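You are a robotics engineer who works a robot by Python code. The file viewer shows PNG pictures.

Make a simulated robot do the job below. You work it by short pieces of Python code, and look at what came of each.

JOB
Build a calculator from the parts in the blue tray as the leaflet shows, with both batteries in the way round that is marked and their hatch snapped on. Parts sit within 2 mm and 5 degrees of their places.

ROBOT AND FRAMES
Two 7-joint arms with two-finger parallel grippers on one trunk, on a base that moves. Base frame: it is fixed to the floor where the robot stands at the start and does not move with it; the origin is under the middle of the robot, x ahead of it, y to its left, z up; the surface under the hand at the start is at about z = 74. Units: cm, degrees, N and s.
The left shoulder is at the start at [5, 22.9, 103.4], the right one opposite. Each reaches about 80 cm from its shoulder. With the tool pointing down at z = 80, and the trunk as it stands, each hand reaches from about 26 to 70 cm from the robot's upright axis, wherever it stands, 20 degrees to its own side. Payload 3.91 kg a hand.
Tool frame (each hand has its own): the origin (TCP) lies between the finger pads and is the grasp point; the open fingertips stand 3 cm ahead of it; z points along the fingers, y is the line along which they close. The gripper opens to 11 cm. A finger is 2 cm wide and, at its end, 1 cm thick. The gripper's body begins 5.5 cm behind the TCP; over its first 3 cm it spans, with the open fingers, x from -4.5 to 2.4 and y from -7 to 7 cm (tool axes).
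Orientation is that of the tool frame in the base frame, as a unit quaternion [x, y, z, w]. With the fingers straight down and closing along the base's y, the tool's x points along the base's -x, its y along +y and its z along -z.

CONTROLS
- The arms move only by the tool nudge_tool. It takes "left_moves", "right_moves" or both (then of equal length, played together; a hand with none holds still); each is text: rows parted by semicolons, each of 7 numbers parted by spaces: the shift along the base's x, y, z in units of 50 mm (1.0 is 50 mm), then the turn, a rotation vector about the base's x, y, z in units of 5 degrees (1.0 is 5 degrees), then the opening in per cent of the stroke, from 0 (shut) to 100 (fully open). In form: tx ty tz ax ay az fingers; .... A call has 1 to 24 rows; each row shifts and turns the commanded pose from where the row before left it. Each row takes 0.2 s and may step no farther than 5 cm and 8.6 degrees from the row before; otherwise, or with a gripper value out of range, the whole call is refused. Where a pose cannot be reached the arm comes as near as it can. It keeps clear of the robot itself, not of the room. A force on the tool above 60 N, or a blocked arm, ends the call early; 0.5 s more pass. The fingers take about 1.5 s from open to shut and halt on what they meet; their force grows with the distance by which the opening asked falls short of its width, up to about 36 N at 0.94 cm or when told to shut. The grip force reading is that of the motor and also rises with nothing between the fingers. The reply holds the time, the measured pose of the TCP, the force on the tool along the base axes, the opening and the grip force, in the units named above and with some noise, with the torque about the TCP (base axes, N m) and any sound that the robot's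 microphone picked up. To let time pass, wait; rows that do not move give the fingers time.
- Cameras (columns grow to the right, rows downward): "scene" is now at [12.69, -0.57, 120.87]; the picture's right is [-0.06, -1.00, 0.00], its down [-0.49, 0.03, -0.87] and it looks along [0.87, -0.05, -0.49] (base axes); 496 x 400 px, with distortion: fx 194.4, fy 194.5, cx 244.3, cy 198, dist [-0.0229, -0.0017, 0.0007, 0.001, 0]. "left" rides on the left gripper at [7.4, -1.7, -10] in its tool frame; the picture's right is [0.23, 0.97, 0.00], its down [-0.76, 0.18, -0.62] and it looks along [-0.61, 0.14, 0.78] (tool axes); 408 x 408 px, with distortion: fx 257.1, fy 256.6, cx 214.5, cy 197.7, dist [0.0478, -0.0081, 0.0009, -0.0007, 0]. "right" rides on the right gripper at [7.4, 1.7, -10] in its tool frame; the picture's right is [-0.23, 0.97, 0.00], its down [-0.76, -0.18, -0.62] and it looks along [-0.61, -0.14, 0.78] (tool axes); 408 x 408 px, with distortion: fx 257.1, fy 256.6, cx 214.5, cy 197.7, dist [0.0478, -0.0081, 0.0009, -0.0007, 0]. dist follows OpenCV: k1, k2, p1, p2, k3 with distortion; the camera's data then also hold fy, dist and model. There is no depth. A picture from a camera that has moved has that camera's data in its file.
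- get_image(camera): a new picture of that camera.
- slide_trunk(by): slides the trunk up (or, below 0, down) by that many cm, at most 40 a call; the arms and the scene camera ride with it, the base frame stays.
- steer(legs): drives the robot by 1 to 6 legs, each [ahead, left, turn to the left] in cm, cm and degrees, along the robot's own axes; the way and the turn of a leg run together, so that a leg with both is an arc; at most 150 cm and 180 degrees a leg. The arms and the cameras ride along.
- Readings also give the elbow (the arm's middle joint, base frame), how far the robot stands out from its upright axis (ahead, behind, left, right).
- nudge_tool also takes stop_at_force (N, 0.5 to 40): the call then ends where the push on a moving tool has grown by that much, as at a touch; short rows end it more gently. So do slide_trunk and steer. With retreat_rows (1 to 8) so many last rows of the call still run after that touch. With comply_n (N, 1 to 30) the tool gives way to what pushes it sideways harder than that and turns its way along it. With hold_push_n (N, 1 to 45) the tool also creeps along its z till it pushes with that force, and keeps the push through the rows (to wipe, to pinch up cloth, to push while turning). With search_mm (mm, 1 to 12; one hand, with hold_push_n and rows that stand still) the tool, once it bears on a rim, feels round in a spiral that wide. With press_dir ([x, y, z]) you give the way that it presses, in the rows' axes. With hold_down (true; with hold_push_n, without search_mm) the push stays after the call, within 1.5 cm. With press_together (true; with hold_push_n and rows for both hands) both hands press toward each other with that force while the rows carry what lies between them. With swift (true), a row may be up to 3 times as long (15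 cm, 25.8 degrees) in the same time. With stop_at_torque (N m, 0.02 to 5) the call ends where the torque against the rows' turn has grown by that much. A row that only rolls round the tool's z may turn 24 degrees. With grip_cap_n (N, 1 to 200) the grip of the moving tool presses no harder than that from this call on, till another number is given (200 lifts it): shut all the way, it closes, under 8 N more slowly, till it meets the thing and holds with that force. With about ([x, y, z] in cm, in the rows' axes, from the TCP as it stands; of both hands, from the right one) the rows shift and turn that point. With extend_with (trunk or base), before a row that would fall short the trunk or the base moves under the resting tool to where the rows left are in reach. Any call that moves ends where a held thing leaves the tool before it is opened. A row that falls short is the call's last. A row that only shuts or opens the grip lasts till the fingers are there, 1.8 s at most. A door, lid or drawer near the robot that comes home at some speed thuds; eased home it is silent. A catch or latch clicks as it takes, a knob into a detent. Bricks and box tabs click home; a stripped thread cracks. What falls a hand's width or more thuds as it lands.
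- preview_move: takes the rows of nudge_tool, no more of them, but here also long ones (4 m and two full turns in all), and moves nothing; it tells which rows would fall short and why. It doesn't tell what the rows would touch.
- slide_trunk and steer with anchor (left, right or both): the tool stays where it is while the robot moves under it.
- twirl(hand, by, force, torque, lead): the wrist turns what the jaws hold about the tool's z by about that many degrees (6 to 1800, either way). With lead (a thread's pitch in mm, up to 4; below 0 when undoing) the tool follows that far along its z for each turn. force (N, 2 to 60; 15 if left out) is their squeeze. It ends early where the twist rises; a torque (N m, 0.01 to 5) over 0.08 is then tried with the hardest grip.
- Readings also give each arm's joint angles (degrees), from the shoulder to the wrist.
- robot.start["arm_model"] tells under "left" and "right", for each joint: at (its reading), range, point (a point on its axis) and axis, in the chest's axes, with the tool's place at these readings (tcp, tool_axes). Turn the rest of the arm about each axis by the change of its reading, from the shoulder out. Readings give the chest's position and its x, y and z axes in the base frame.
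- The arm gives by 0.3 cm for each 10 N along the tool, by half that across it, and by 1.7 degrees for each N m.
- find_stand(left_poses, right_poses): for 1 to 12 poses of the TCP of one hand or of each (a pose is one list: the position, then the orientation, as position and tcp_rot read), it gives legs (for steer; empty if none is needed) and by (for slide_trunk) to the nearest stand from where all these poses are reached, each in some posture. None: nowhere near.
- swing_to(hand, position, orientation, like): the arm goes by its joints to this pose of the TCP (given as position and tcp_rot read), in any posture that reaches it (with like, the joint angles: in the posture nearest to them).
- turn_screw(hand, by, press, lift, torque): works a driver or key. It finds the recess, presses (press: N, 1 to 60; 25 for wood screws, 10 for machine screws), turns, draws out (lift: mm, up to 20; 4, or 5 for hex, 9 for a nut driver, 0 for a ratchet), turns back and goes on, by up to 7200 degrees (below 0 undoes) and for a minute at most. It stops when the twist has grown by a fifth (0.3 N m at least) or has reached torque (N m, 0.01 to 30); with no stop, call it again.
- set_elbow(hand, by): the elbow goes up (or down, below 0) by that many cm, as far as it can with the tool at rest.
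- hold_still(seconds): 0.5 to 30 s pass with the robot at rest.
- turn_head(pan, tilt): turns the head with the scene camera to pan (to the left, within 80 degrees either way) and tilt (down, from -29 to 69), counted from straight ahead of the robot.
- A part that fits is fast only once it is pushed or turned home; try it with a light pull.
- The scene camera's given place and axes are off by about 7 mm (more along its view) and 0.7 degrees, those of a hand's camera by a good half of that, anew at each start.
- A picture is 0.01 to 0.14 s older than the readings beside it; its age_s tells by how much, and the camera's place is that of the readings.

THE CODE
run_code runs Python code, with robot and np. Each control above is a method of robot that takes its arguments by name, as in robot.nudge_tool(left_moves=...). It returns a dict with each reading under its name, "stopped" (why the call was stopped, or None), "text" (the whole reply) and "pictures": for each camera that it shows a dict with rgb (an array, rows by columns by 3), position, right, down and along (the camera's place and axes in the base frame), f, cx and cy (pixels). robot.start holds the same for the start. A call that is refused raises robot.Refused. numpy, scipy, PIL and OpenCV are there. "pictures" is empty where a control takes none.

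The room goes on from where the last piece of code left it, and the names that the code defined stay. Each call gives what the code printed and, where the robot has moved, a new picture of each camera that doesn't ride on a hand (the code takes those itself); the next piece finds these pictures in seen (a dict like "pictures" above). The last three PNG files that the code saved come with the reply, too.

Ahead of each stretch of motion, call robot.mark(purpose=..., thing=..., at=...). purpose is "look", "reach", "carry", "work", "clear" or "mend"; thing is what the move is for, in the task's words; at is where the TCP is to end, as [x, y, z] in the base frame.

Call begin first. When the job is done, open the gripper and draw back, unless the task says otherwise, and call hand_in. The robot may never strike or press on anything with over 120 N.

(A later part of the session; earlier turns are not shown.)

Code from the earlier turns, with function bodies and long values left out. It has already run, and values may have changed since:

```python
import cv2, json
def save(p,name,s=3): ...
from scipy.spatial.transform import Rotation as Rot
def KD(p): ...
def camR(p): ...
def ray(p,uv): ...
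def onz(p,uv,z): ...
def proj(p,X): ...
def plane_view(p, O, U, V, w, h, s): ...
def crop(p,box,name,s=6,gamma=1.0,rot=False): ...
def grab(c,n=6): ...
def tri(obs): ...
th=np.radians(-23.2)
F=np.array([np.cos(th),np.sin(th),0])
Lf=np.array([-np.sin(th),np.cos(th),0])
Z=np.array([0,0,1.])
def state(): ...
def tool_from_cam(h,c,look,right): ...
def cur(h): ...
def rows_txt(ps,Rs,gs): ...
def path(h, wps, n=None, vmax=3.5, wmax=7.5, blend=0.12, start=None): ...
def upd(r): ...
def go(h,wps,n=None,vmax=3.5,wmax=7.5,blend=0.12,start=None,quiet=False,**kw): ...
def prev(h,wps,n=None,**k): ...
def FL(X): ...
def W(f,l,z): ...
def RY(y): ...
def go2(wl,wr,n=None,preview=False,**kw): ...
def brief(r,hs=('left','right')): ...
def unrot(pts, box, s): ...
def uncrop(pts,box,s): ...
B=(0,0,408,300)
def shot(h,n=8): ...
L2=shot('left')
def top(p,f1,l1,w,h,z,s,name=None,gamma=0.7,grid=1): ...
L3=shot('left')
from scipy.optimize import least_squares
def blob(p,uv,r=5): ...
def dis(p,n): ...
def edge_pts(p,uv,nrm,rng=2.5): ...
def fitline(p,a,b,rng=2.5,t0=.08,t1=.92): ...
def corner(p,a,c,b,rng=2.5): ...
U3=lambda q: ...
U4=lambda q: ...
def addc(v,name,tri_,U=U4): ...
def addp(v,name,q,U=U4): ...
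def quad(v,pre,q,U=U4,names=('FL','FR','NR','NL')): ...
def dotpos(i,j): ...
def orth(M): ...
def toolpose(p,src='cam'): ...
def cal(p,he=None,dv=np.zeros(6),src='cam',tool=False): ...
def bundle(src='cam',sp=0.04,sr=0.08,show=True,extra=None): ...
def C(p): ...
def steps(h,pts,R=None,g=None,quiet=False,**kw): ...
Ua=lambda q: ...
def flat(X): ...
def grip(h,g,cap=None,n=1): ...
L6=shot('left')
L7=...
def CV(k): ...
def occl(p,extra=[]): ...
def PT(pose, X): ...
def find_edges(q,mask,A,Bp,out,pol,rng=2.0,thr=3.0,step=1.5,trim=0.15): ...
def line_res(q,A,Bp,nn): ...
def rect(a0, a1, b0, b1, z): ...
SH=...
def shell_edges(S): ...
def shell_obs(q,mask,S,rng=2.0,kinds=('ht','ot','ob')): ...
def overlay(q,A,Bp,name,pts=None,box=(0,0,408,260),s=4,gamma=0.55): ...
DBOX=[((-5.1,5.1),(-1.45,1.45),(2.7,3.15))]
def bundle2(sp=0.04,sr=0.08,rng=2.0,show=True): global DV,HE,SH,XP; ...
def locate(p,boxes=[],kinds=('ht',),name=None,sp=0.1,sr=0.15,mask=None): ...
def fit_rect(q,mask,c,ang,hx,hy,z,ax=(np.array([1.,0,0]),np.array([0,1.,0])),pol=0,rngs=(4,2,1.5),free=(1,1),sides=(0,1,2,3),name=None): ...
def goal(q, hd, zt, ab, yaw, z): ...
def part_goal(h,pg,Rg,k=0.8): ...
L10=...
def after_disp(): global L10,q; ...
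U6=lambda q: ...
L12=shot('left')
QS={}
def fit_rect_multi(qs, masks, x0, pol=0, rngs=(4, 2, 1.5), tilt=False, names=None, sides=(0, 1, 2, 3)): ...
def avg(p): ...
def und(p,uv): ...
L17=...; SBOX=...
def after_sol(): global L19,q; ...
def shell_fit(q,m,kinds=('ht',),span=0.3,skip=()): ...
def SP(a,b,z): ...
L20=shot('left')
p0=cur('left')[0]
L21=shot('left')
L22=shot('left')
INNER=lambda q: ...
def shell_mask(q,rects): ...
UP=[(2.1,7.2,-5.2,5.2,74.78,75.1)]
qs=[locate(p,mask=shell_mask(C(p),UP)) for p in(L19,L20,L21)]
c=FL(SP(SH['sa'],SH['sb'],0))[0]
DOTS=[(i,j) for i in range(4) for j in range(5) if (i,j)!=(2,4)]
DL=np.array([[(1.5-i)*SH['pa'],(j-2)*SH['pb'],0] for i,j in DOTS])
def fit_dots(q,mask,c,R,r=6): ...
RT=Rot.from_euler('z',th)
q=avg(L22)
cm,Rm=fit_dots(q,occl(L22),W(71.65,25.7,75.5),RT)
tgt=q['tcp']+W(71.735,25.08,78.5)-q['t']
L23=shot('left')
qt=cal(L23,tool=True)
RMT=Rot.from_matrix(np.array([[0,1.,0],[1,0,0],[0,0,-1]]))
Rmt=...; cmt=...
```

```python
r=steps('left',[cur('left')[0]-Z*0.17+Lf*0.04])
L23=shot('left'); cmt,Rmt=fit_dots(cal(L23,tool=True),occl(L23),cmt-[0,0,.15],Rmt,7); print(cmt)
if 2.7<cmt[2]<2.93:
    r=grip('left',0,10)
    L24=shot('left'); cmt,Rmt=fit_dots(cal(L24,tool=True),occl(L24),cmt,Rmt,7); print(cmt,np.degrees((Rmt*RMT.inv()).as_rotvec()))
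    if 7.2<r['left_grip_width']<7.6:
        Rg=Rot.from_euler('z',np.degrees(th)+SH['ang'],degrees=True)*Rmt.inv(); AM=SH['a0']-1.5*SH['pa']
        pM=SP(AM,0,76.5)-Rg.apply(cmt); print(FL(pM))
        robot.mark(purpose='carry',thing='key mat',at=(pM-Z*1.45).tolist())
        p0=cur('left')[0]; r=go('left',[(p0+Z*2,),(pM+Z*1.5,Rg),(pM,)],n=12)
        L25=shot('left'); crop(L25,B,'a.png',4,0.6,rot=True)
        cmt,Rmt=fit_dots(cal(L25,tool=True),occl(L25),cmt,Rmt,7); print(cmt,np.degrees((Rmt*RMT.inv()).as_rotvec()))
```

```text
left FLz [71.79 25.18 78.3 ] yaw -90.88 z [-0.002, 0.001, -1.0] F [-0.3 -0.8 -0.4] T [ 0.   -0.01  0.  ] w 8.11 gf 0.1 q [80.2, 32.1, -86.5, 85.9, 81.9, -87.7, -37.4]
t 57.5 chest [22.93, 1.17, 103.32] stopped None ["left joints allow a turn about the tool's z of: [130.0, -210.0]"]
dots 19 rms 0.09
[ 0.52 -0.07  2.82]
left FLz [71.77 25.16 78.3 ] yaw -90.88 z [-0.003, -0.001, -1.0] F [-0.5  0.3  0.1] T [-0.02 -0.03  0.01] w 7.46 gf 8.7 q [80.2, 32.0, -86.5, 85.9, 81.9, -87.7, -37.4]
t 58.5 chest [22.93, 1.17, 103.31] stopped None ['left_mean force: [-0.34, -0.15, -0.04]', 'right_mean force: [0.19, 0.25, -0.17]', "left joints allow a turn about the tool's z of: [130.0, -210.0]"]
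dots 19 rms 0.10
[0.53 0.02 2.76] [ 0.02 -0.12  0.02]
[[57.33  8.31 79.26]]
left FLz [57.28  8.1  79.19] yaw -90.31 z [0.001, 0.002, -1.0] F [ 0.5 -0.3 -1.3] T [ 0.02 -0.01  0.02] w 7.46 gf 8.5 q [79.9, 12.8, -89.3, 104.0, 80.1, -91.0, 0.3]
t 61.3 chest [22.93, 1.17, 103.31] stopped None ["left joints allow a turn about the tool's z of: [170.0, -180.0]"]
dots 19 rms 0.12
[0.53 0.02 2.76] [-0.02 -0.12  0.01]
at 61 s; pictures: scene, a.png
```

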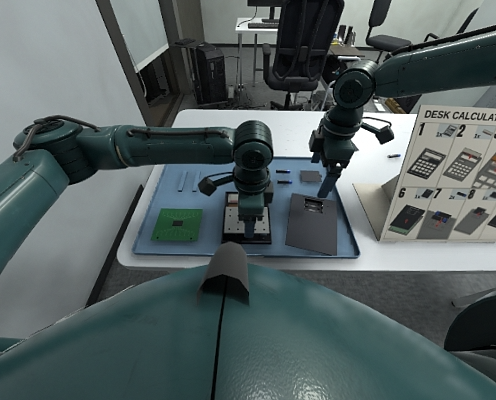

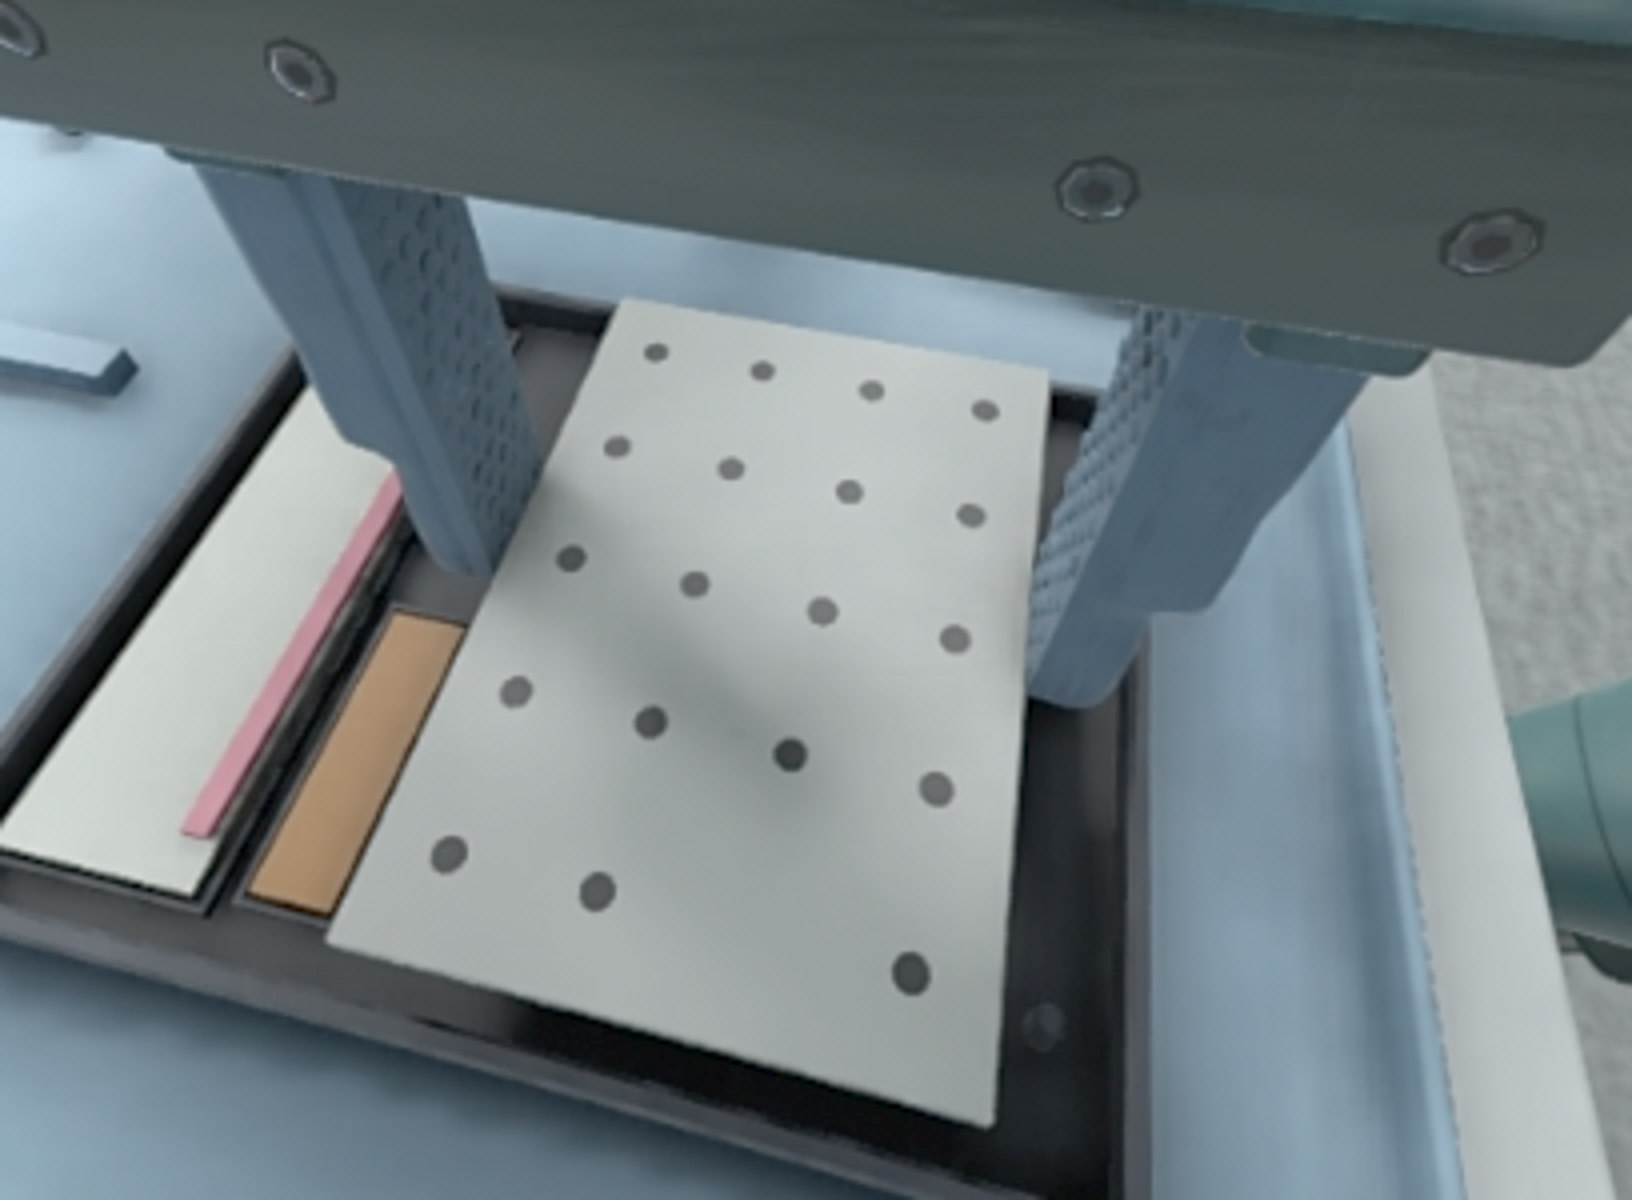

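```python
POSE0=(58.932,8.888,-0.771); POSE1=(SH['f'],SH['l'],SH['ang'])
SH.update(f=POSE0[0],l=POSE0[1],ang=POSE0[2]); q17=locate(L17,SBOX,mask=shell_mask(C(L17),UP)); SH.update(f=POSE1[0],l=POSE1[1],ang=POSE1[2])
REF=[(CV('L2'),occl(L2),POSE0),(CV('L6'),occl(L6,DBOX),POSE0),(QS['L7'],occl(L7,DBOX),POSE0),(QS['L10'],occl(L10),POSE0),(QS['L12'],occl(L12),POSE0),(q17,occl(L17,SBOX),POSE0)]+[(q_,occl(q_),POSE1) for q_ in qs]
WP=np.array([7.595,-7.595,5.896,-5.896,7.35,-7.35,5.65,-5.65,75.52])
def wall_edges(w,pose):
    E=rect(w[1],w[0],w[3],w[2],w[8])+rect(w[5],w[4],w[7],w[6],w[8])
    return PT(pose,[e[0] for e in E]),PT(pose,[e[1] for e in E]),PT((0,0,pose[2]),[e[2] for e in E])
def wall_obs(q,m,w,pose,rng,use=range(8)):
    A,Bp,N=wall_edges(w,pose); I=[];UV=[]
    for i in use:
        if i<4 and (q['position']-A[i])@N[i]>-0.2: continue
        e=find_edges(q,m,A[i],Bp[i],N[i],1,rng,thr=4); I+=[i]*len(e); UV+=list(e)
    return np.array(I,int),np.array(UV)
for rng in(2,1.3):
    D=[(q_,ps_)+wall_obs(q_,m,WP,ps_,rng) for q_,m,ps_ in REF]; D=[d+(und(d[0],d[3]),) for d in D]
    def res(w): return [line_res(q_,wall_edges(w,ps_)[0][I],wall_edges(w,ps_)[1][I],nn) for q_,ps_,I,uv,nn in D]
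    s=least_squares(lambda w:np.concatenate(res(w))/.4,WP,loss='soft_l1'); WP=s.x
print(WP.round(3).tolist())
for d,e in zip(D,res(WP)): print([ (i,round(float(np.median(e[d[2]==i])),2)) for i in range(8) if (d[2]==i).sum()>5])
def wall_locate(p,m,name=None,use=range(8),rngs=(2.6,1.6,1.3),dv0=np.zeros(6),sp=.15):
    pose=(SH['f'],SH['l'],SH['ang']); dv=dv0.copy(); A,Bp,_=wall_edges(WP,pose)
    for k,rng in enumerate(rngs):
        I,uv=wall_obs(cal(p,dv=dv,src='tcp'),m,WP,pose,rng,[i for i in use if i<4 or k>0]); nn=und(p,uv)
        s=least_squares(lambda x:np.r_[line_res(cal(p,dv=x,src='tcp'),A[I],Bp[I],nn)/1.5,x/np.array([sp,sp,.06,.06,.06,.3])],dv,loss='soft_l1',f_scale=.4); dv=s.x
    q=cal(p,dv=dv,src='tcp'); print('walls',np.bincount(I,minlength=8),'rms %.2f'%(1.5*np.sqrt(np.mean(s.fun[:-6]**2))),'dv',FL(dv[:3])[0],dv[3:])
    if name: overlay(q,A,Bp,name,uv)
    q['dv']=dv; return q
MBOX=[((-4.85,5.9),(-3.75,3.8),(2.7,3.3))]
q=wall_locate(L25,occl(L25,MBOX),'a.png')
def toshell(X):
    X=FL(X)-[SH['f'],SH['l'],0]; c,s=np.cos(np.radians(SH['ang'])),np.sin(np.radians(SH['ang'])); return np.c_[c*X[:,0]+s*X[:,1],-s*X[:,0]+c*X[:,1],X[:,2]]
def RSH(): return Rot.from_euler('z',np.degrees(th)+SH['ang'],degrees=True)
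print('mat',toshell(q['t']+q['Rt']@cmt),AM,np.degrees((RSH().inv()*Rot.from_matrix(q['Rt'])*Rmt).as_rotvec()))
q25=q
c=FL(SP(SH['wa'],0,0))[0]; print(c); xd=fit_rect_multi(qs+[q],[occl(q_) for q_ in qs]+[occl(L25,MBOX)],[c[0],c[1],SH['ang'],1.42,5.03,75.15],pol=-1,tilt=True,rngs=(2,1.5),sides=(0,2,3))
c=FL(SP(SH['sa'],SH['sb'],0))[0]; print(c); xc=fit_rect_multi(qs+[q],[occl(q_) for q_ in qs]+[occl(L25,MBOX)],[c[0],c[1],SH['ang'],.57,2.03,75.05],pol=-1,rngs=(2,1.5),tilt=True)
```

```text
locate n 851 rms 0.26 dv [-0.07  0.02  0.04] [ 0.07  0.03 -0.13]
[7.62, -7.642, 5.945, -5.934, 7.407, -7.32, 5.636, -5.659, 75.453]
[(0, 0.05), (1, 0.62), (3, 0.13), (4, -0.35), (5, -0.01), (6, -0.48), (7, -0.12)]
[(0, 0.25), (3, 0.07), (4, -0.46), (6, -0.06), (7, 1.2)]
[(0, -0.34), (1, -0.21), (2, -0.0), (4, 0.23), (5, 0.04), (6, 0.17), (7, -0.05)]
[(0, -0.35), (1, -0.24), (2, -0.22), (4, 0.32), (5, 0.02), (6, 0.04), (7, -0.47)]
[(0, -0.13), (1, -0.1), (2, 0.1), (4, 0.21), (5, 0.06), (6, 0.17), (7, -0.12)]
[(0, -0.01), (1, -0.11), (2, 0.11), (4, 0.51), (5, 0.04), (6, 0.25)]
[(0, 0.19), (1, -0.12), (2, 0.0), (4, -0.79), (5, 0.04), (6, 0.05)]
[(0, 0.12), (1, -0.21), (2, 0.0), (4, -1.17), (5, -0.05), (6, 0.15)]
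[(0, -0.06), (3, -0.37), (4, 0.0), (6, 0.07), (7, 1.07)]
walls [56 55  0 15 47 50  0  9] rms 0.39 dv [0.03 0.31 0.1 ] [-0.  -0.   0.1]
mat [[-1.99  0.09 76.54]] -1.9665650459707102 [-0.03 -0.08  0.22]
[64.87  8.78  0.  ]
Traceback (most recent call last):
  File "code42", line 36, in <module>
    c=FL(SP(SH['wa'],0,0))[0]; print(c); xd=fit_rect_multi(qs+[q],[occl(q_) for q_ in qs]+[occl(L25,MBOX)],[c[0],c[1],SH['ang'],1.42,5.03,75.15],pol=-1,tilt=True,rngs=(2,1.5),sides=(0,2,3))
                                            ~~~~~~~~~~~~~~^^^^^^^^^^^^^^^^^^^^^^^^^^^^^^^^^^^^^^^^^^^^^^^^^^^^^^^^^^^^^^^^^^^^^^^^^^^^^^^^^^^^^^^^^^^^^^^^^^^^^^^^^^^^^^^^^^^^^^^^^^^^^^^^^^^
  File "code29", line 22, in fit_rect_multi
    s=least_squares(res,x,loss='soft_l1',x_scale=[1,1,1,1,1,1,.1,.1]); x=s.x
  File "code29", line 21, in res
    A,Bp,_=E(x); return np.concatenate([line_res(q,A[I],Bp[I],nn)/0.5 for q,I,nn,_ in D]+[(x-x0)/np.array([3,3,20,.5,.5,1]+[.2 if tilt else 1e-5]*2)])
                                                   ~^^^
IndexError: arrays used as indices must be of integer (or boolean) type
at 61 s; pictures: a.png
```

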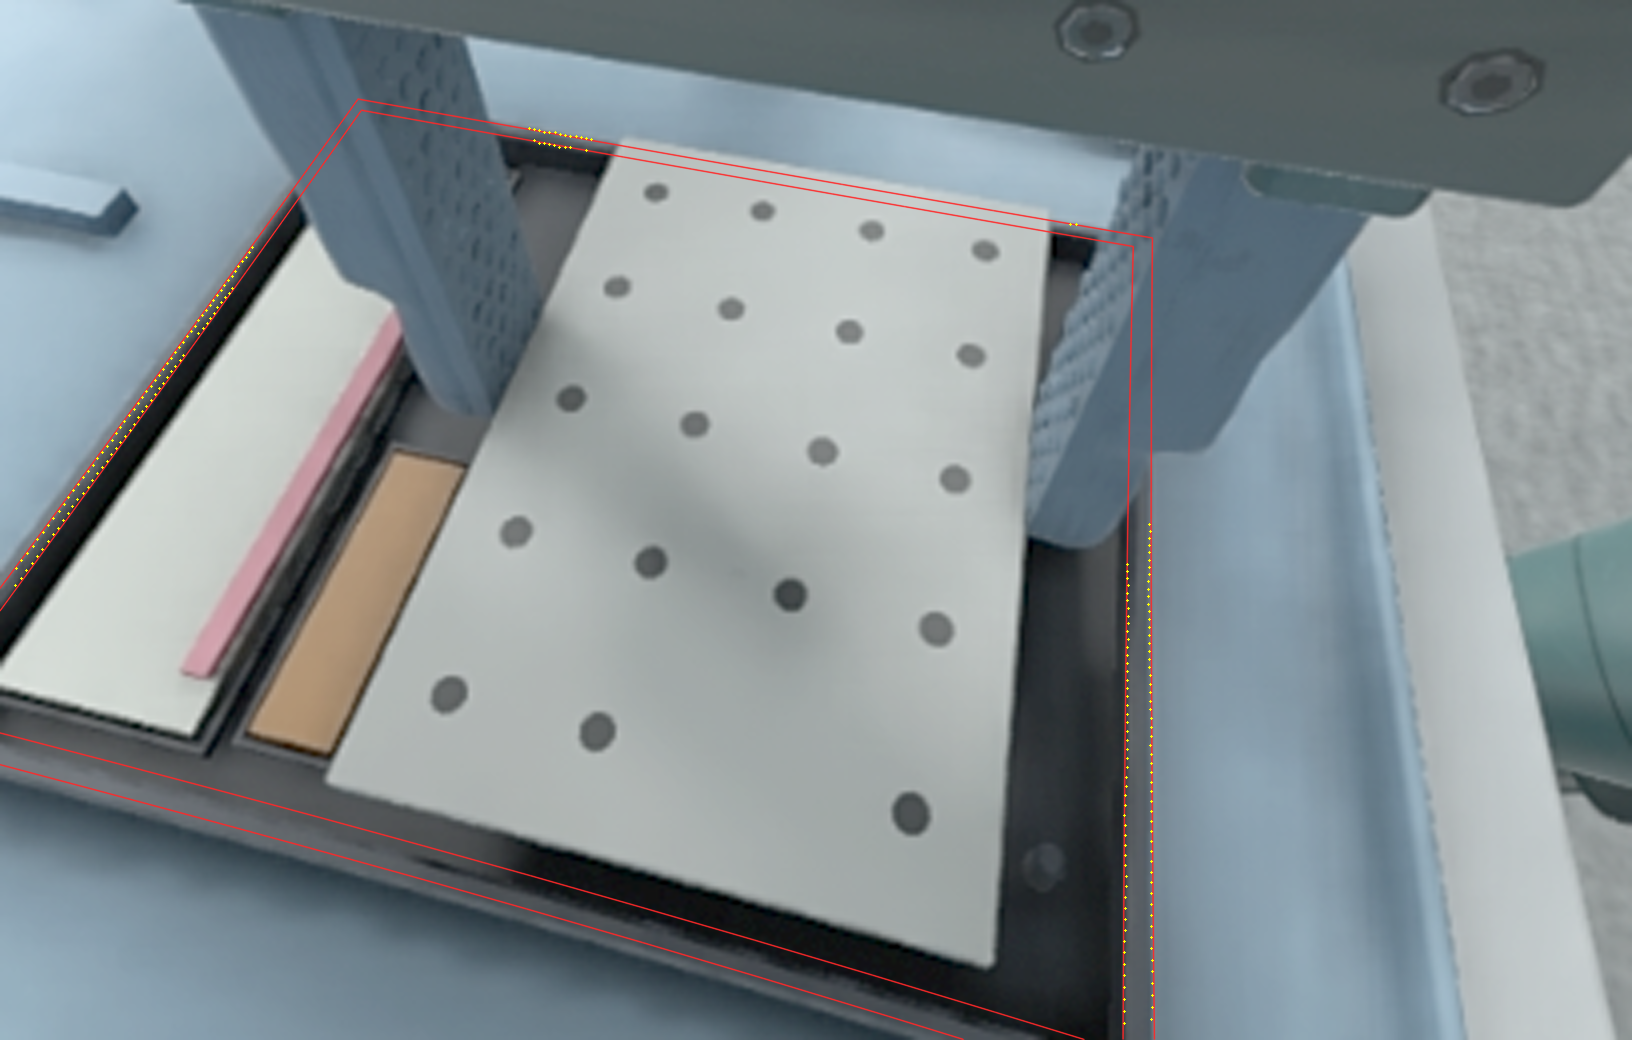

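```python
q=avg(L25); print(FL(q['t']),FL(toolpose(L25)[0]),FL(q['position']))
_=top(q,68,16.5,15,18,75.5,70,'a.png',0.5)
_=top(qs[2],68,16.5,15,9,75.5,70,'b.png',0.5)
_=top(qs[0],68,16.5,15,18,75.5,70,'c.png',0.5)
```

```text
[[57.28  8.14 79.15]] [[57.27  8.17 79.16]] [[55.57 15.48 89.36]]
at 61 s; pictures: a.png, b.png, c.png
```

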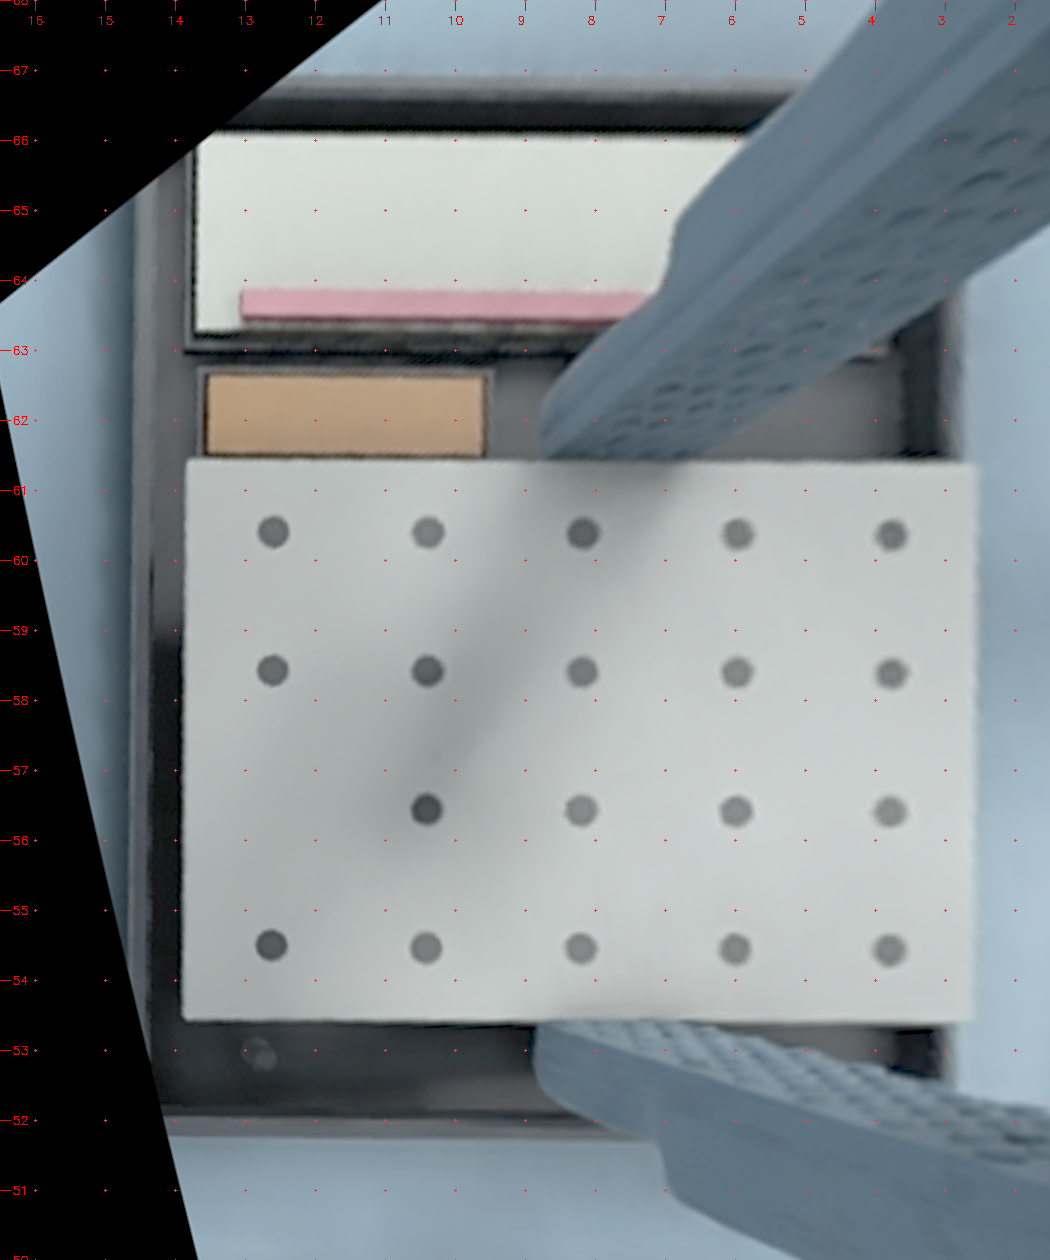

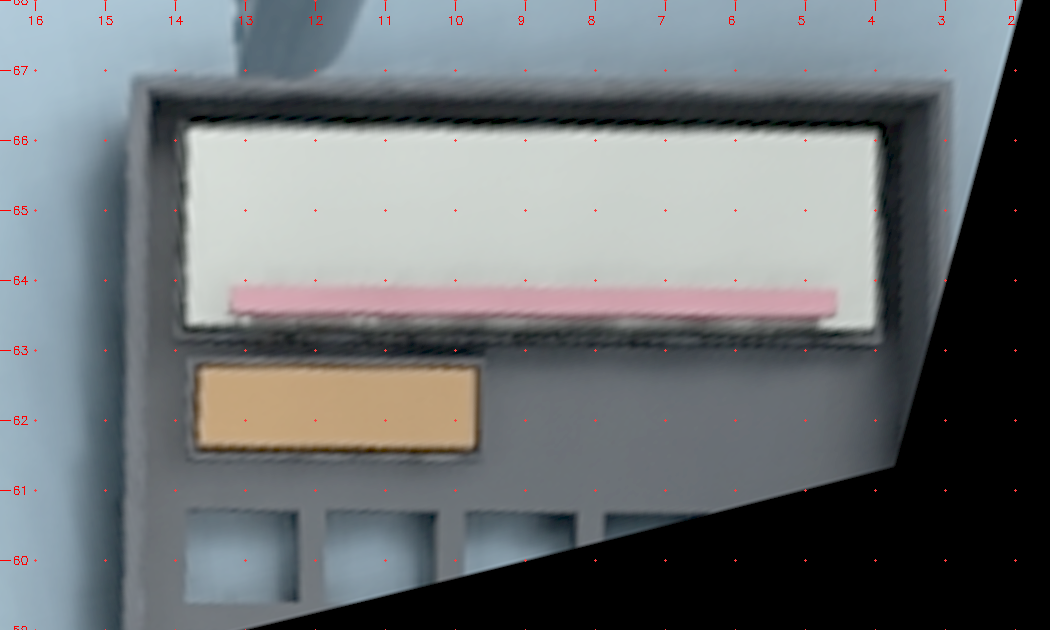

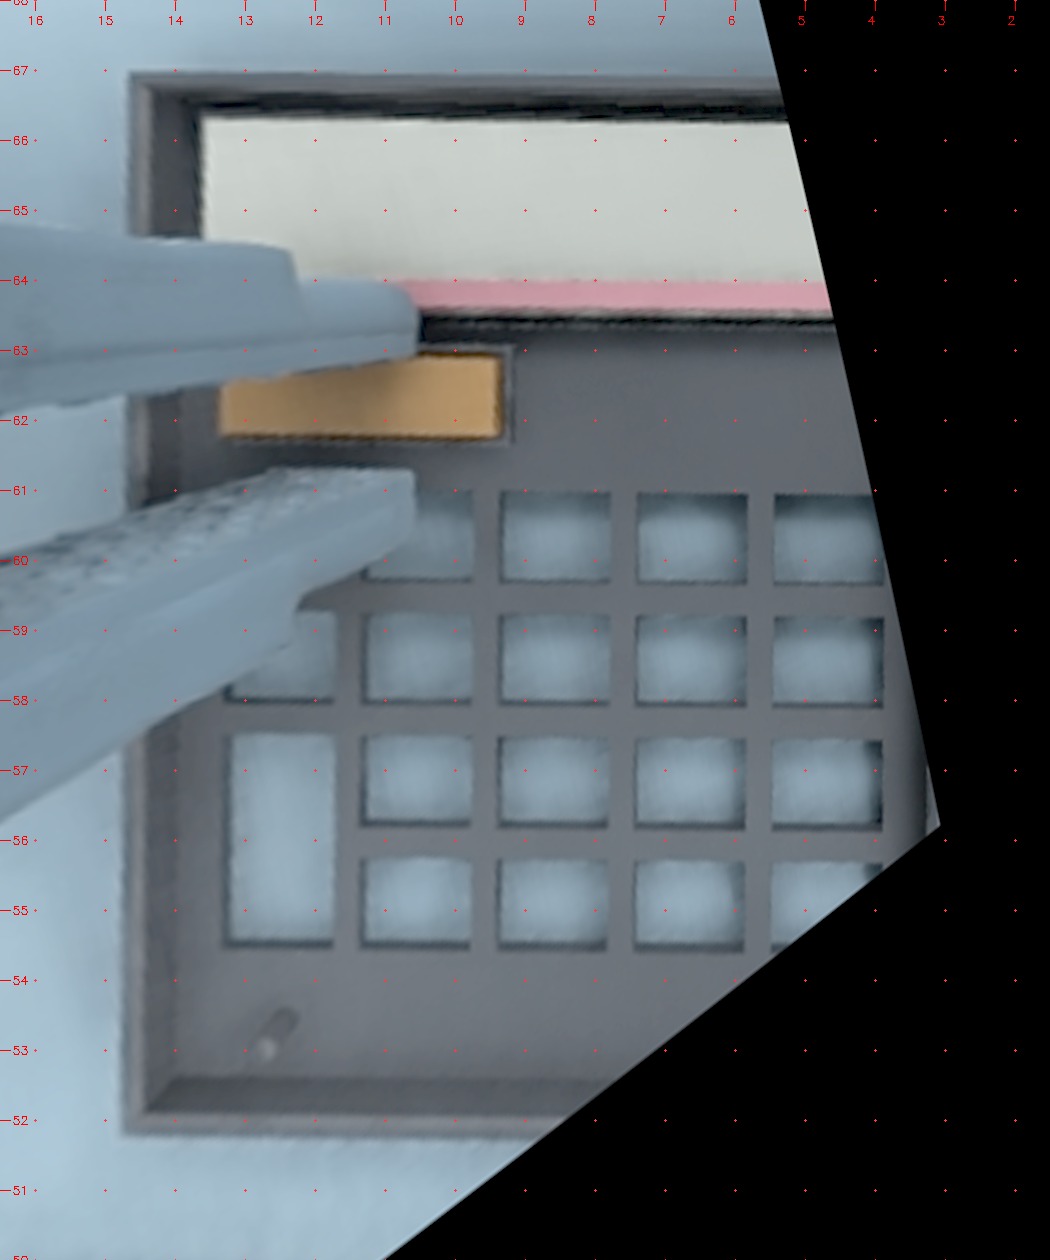

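```python
LM={'wi':(-7.32,7.36,-5.63,5.61,75.48,1),'wo':(-7.6,7.6,-5.9,5.9,75.48,1),'cell':(2.952-.56,2.952+.56,2.8-2.01,2.8+2.01,75.05,-1),'disp':(5.57-1.42,5.57+1.42,-5.03,5.03,75.15,-1)}
def lm_edges(LM,pose):
    E=[];K=[]
    for k,(a0,a1,b0,b1,z,pol) in LM.items():
        E+=rect(a0,a1,b0,b1,z); K+=[(k,i,pol) for i in range(4)]
    return PT(pose,[e[0] for e in E]),PT(pose,[e[1] for e in E]),PT((0,0,pose[2]),[e[2] for e in E]),K
def lm_locate(p,m,dv0,name=None,skip=(('disp',1),),rngs=(2,1.5,1.3),LM_=None,pose=None):
    A,Bp,N,K=lm_edges(LM_ or LM,pose or (SH['f'],SH['l'],SH['ang'])); dv=np.array(dv0,float)
    for rng in rngs:
        q=cal(p,dv=dv,src='tcp'); I=[];UV=[]
        for i,(k,j,pol) in enumerate(K):
            if (k,j) in skip or (k=='wo' and (q['position']-A[i])@N[i]>-0.2): continue
            e=find_edges(q,m,A[i],Bp[i],N[i],pol,rng,thr=4); I+=[i]*len(e); UV+=list(e)
        I=np.array(I,int); nn=und(p,UV); wt=0.35*np.sqrt(np.bincount(I)[I]+3)
        s=least_squares(lambda x:np.r_[np.arcsinh(line_res(cal(p,dv=x,src='tcp'),A[I],Bp[I],nn))/wt,x/np.array([.15,.15,.07,.07,.07,.3])],dv); dv=s.x
    q=cal(p,dv=dv,src='tcp'); e=line_res(q,A[I],Bp[I],nn); q['dv']=dv
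    print('lm dv',FL(dv[:3])[0],dv[3:],[(K[i][0],K[i][1],int((I==i).sum()),round(float(np.median(e[I==i])),2)) for i in np.unique(I)])
    if name: overlay(q,A,Bp,name,UV)
    return q
q=lm_locate(L25,occl(L25,MBOX),np.r_[Lf*0.17,0,0,0],'a.png')
def mat_rep(q):
    c=toshell(q['t']+q['Rt']@cmt)[0]; w=np.degrees((RSH().inv()*Rot.from_matrix(q['Rt'])*Rmt).as_rotvec()); print('mat off',c-[AM,0,0],w); return c-[AM,0,0],w
_=mat_rep(q)
```

```text
lm dv [ 0.01  0.17 -0.05] [0.01 0.01 0.16] [('wi', 0, 53, 0.77), ('wi', 1, 46, -0.0), ('wi', 2, 53, -0.3), ('wi', 3, 8, -0.26), ('wo', 0, 48, -0.01), ('wo', 1, 55, -0.02), ('wo', 3, 14, 0.09), ('cell', 0, 37, -0.41), ('cell', 2, 9, 0.08), ('cell', 3, 8, -0.02), ('disp', 0, 61, -0.21), ('disp', 2, 23, 0.35)]
mat off [-0.05 -0.04 76.38] [-0.02 -0.07  0.28]
at 61 s; pictures: a.png
```

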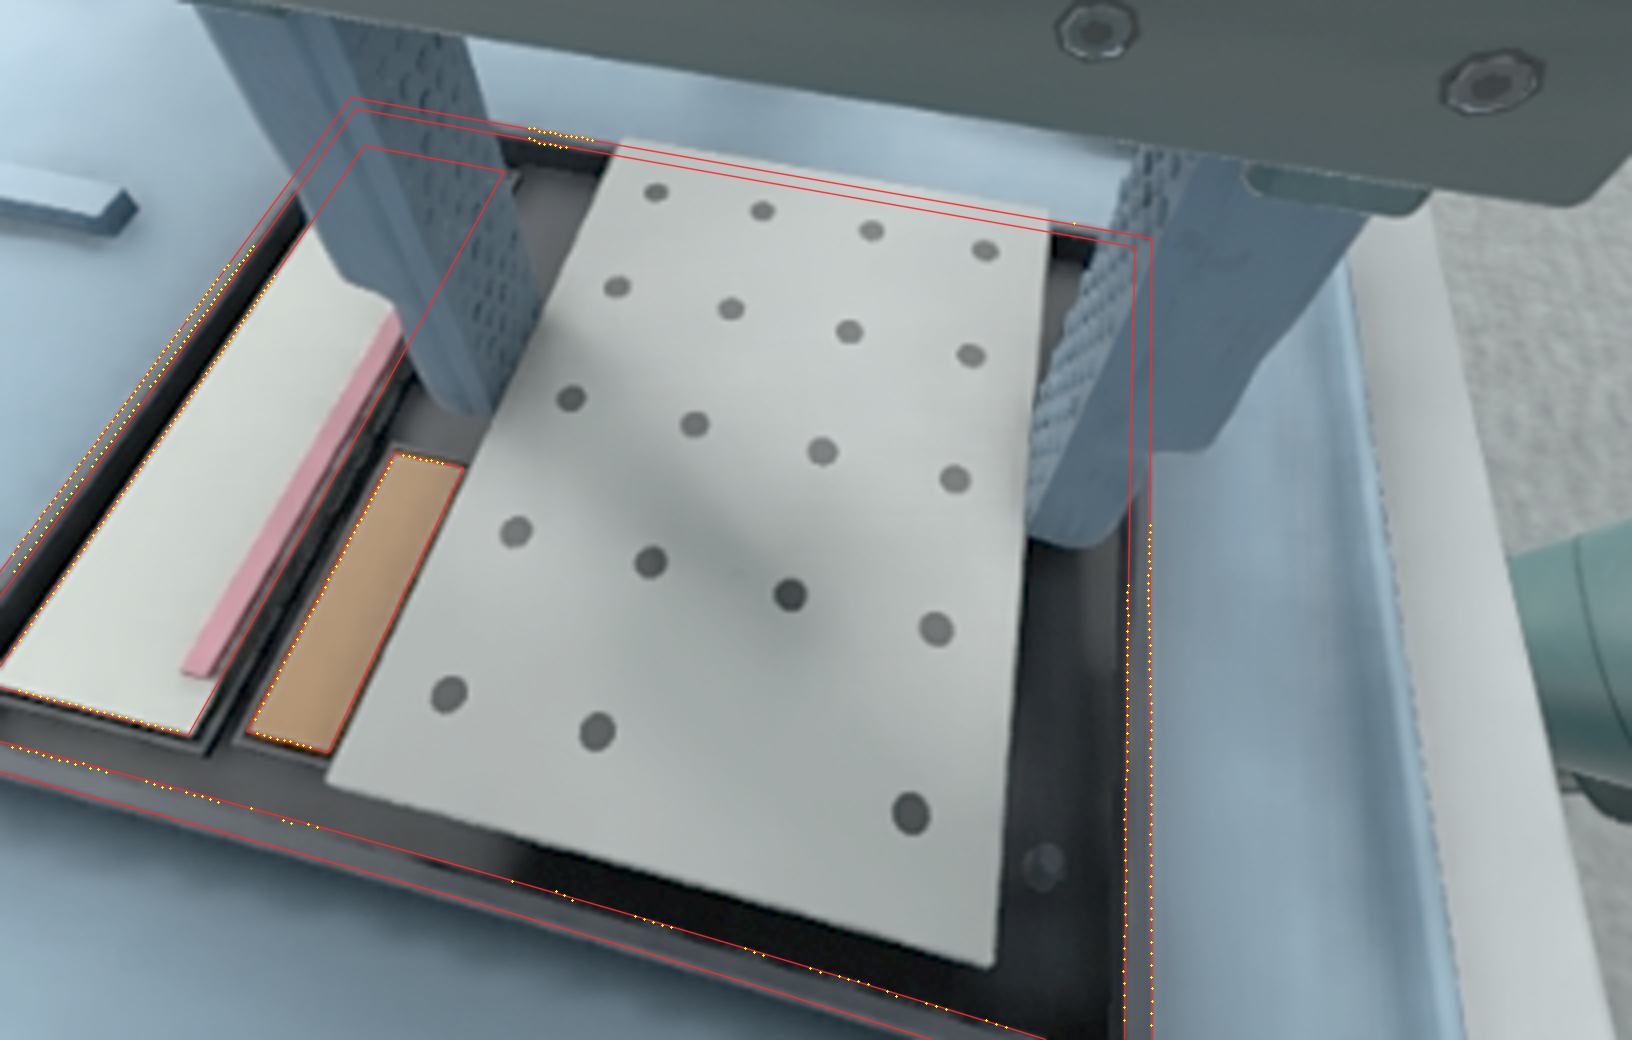

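```python
p0,R0_=cur('left'); p1=p0+F*0.05+Lf*0.04
r=steps('left',[p1-Z*d for d in [0.25,0.55,0.75,0.85]+list(np.arange(0.93,1.6,0.07))],R=Rot.from_euler('z',-0.25,degrees=True)*R0_,stop_at_force=3)
L26=shot('left'); cmt,Rmt=fit_dots(cal(L26,tool=True),occl(L26),cmt,Rmt,7); print(cmt)
q=lm_locate(L26,occl(L26,MBOX),np.r_[(toolpose(L26)[0]-L26['tcp'])/2+Lf*0.12,0,0,0],'a.png',rngs=(2.6,2,1.5,1.3)); _=mat_rep(q)
```

```text
left FLz [57.39  8.29 77.87] yaw -90.79 z [-0.001, -0.002, -1.0] F [-0.4 -0.4 -0.3] T [-0.02  0.04  0.05] w 7.46 gf 8.7 q [78.8, 13.0, -90.2, 103.6, 78.8, -90.0, -0.6]
t 64.1 chest [22.93, 1.17, 103.31] stopped stopped in row 11 (left hand): the force on the tool changed by as much as was asked; the commanded pose now lies on the row's line, as far along as the tool got ["left joints allow a turn about the tool's z of: [170.0, -180.0]", "stopped in row 11 (left hand): the force on the tool changed by as much as was asked; the commanded pose now lies on the row's line, as far along as the tool got"]
dots 19 rms 0.11
[0.53 0.02 2.76]
lm dv [-0.    0.06  0.09] [ 0.03 -0.01  0.18] [('wi', 0, 48, 0.69), ('wi', 1, 44, 0.18), ('wi', 2, 34, -0.46), ('wi', 3, 61, 0.62), ('wo', 0, 47, -0.08), ('wo', 1, 51, 0.09), ('wo', 3, 89, 0.23), ('cell', 0, 37, -0.39), ('cell', 1, 37, -0.29), ('cell', 2, 10, 0.02), ('cell', 3, 4, -0.13), ('disp', 0, 52, -0.28), ('disp', 2, 17, 0.4)]
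mat off [ 0.05  0.03 75.2 ] [-0.08  0.06 -0.17]
at 64 s; pictures: scene, a.png
```

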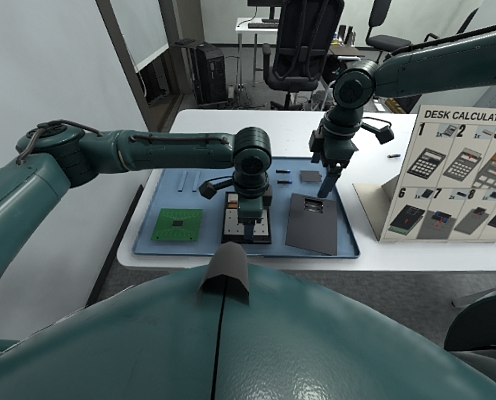

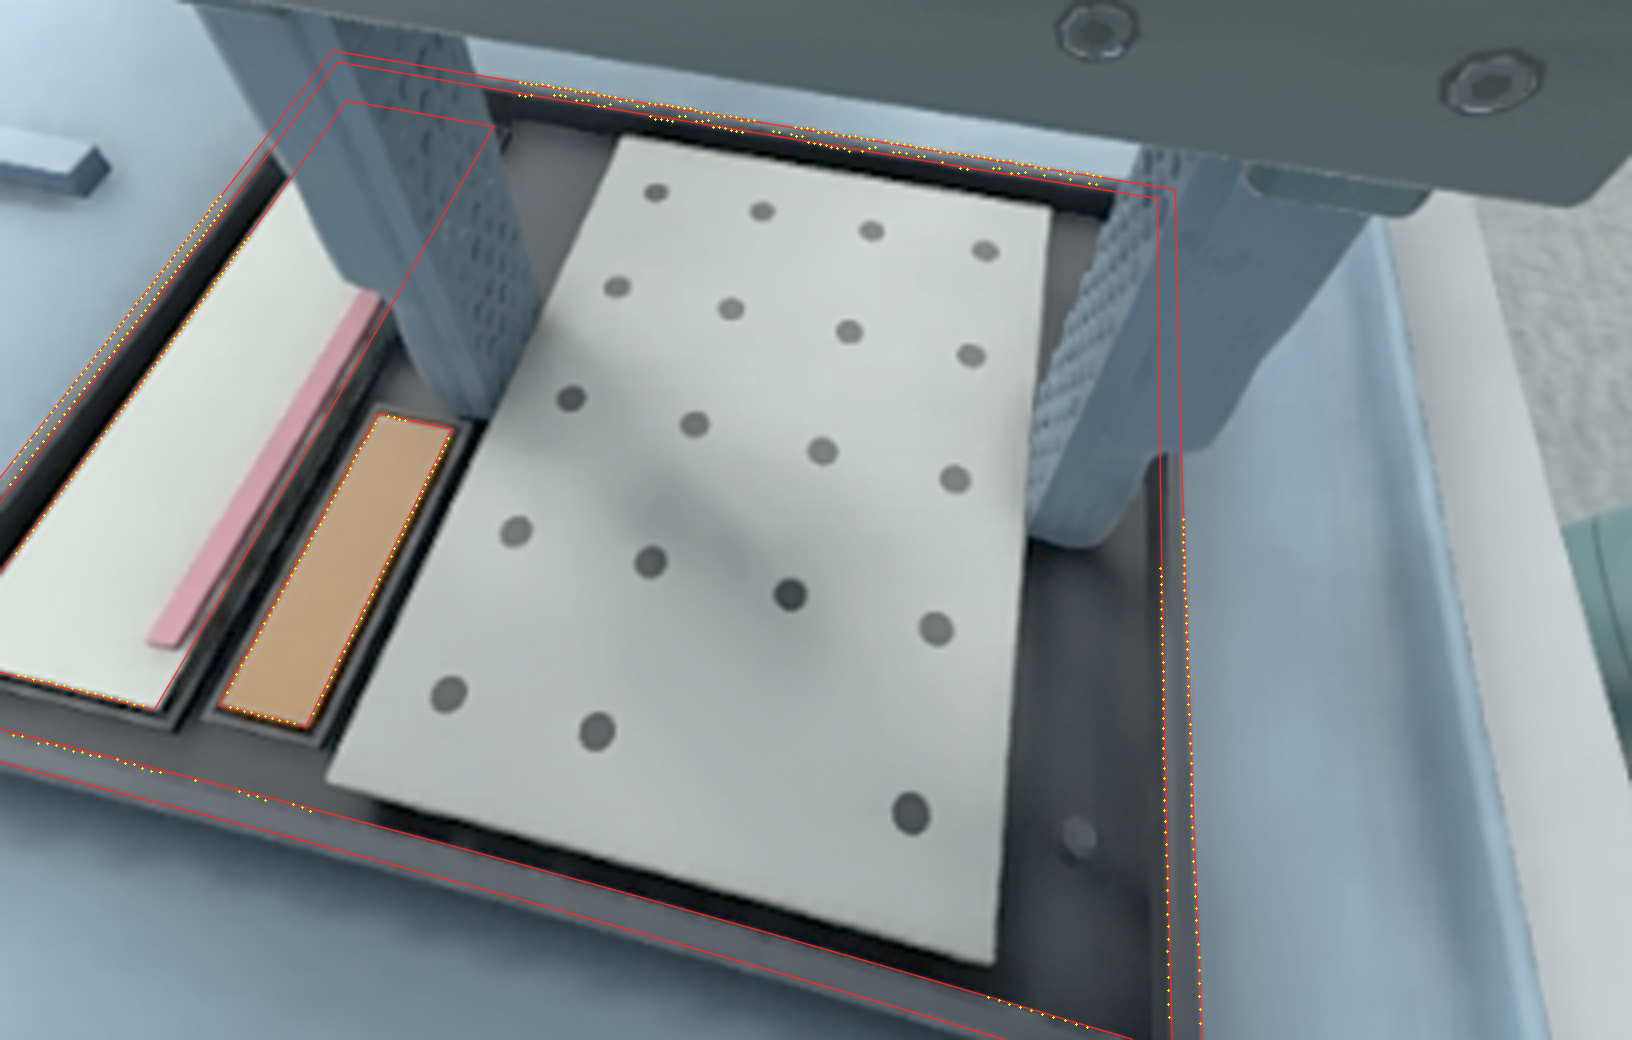

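```python
robot.mark(purpose='clear',thing='key mat',at=cur('left')[0].tolist())
r=grip('left',72.5)
L27=shot('left'); cmt,Rmt=fit_dots(cal(L27,tool=True),occl(L27),cmt+[0,0,.2],Rmt,7); print(cmt)
q=lm_locate(L27,occl(L27,MBOX),q['dv']); _=mat_rep(q); q27=q
ks=[CV('L3'),CV('L6'),CV('L2'),avg(L22),qs[2]]
xb=fit_rect_multi(ks,[occl(k,DBOX if k['w']<3 else []) for k in ks],[56.6,25.85,-.85,4.6,5.54,75.15],pol=0,names=['a.png'])
hl=[blob(L3,U4(u_)[0],8) for u_ in([1535,641],)]; print(FL(onz(CV('L3'),hl,xb[5])))
_=top(CV('L3'),62,32.5,13.5,11.5,xb[5],80,'b.png',0.8); _=top(q27,56,15.5,6,5,75.3,150,'c.png',0.45)
```

```text
left FLz [57.38  8.3  77.87] yaw -90.79 z [-0.001, -0.002, -1.0] F [-0.4  0.5 -0.1] T [ 0.02 -0.    0.  ] w 7.94 gf 0.1 q [78.8, 13.0, -90.2, 103.6, 78.8, -90.0, -0.6]
t 64.6 chest [22.93, 1.17, 103.31] stopped None ['left_mean force: [0.14, -0.19, 0.07]', 'right_mean force: [-0.59, 0.32, 0.16]', "left joints allow a turn about the tool's z of: [170.0, -180.0]"]
dots 19 rms 0.09
[ 0.5  -0.01  3.04]
lm dv [-0.    0.05  0.09] [ 0.03 -0.01  0.19] [('wi', 0, 46, 0.78), ('wi', 1, 42, 0.18), ('wi', 2, 31, -0.48), ('wi', 3, 54, 0.73), ('wo', 0, 45, -0.08), ('wo', 1, 51, 0.16), ('wo', 3, 99, 0.22), ('cell', 0, 37, -0.39), ('cell', 1, 37, -0.39), ('cell', 2, 10, 0.06), ('cell', 3, 2, -0.14), ('disp', 0, 49, -0.28), ('disp', 2, 17, 0.39)]
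mat off [ 0.02  0.01 74.91] [-0.27  0.14  0.1 ]
rectM [56.669, 25.866, -0.682, 4.561, 5.55, 75.096, -0.0, -0.0] [[38, 86, 51, 66], [103, 0, 8, 67], [38, 0, 0, 41], [87, 0, 0, 29], [95, 0, 0, 34]] rms 0.35
[[52.66 21.89 75.1 ]]
at 65 s; pictures: scene, a.png, b.png, c.png
```

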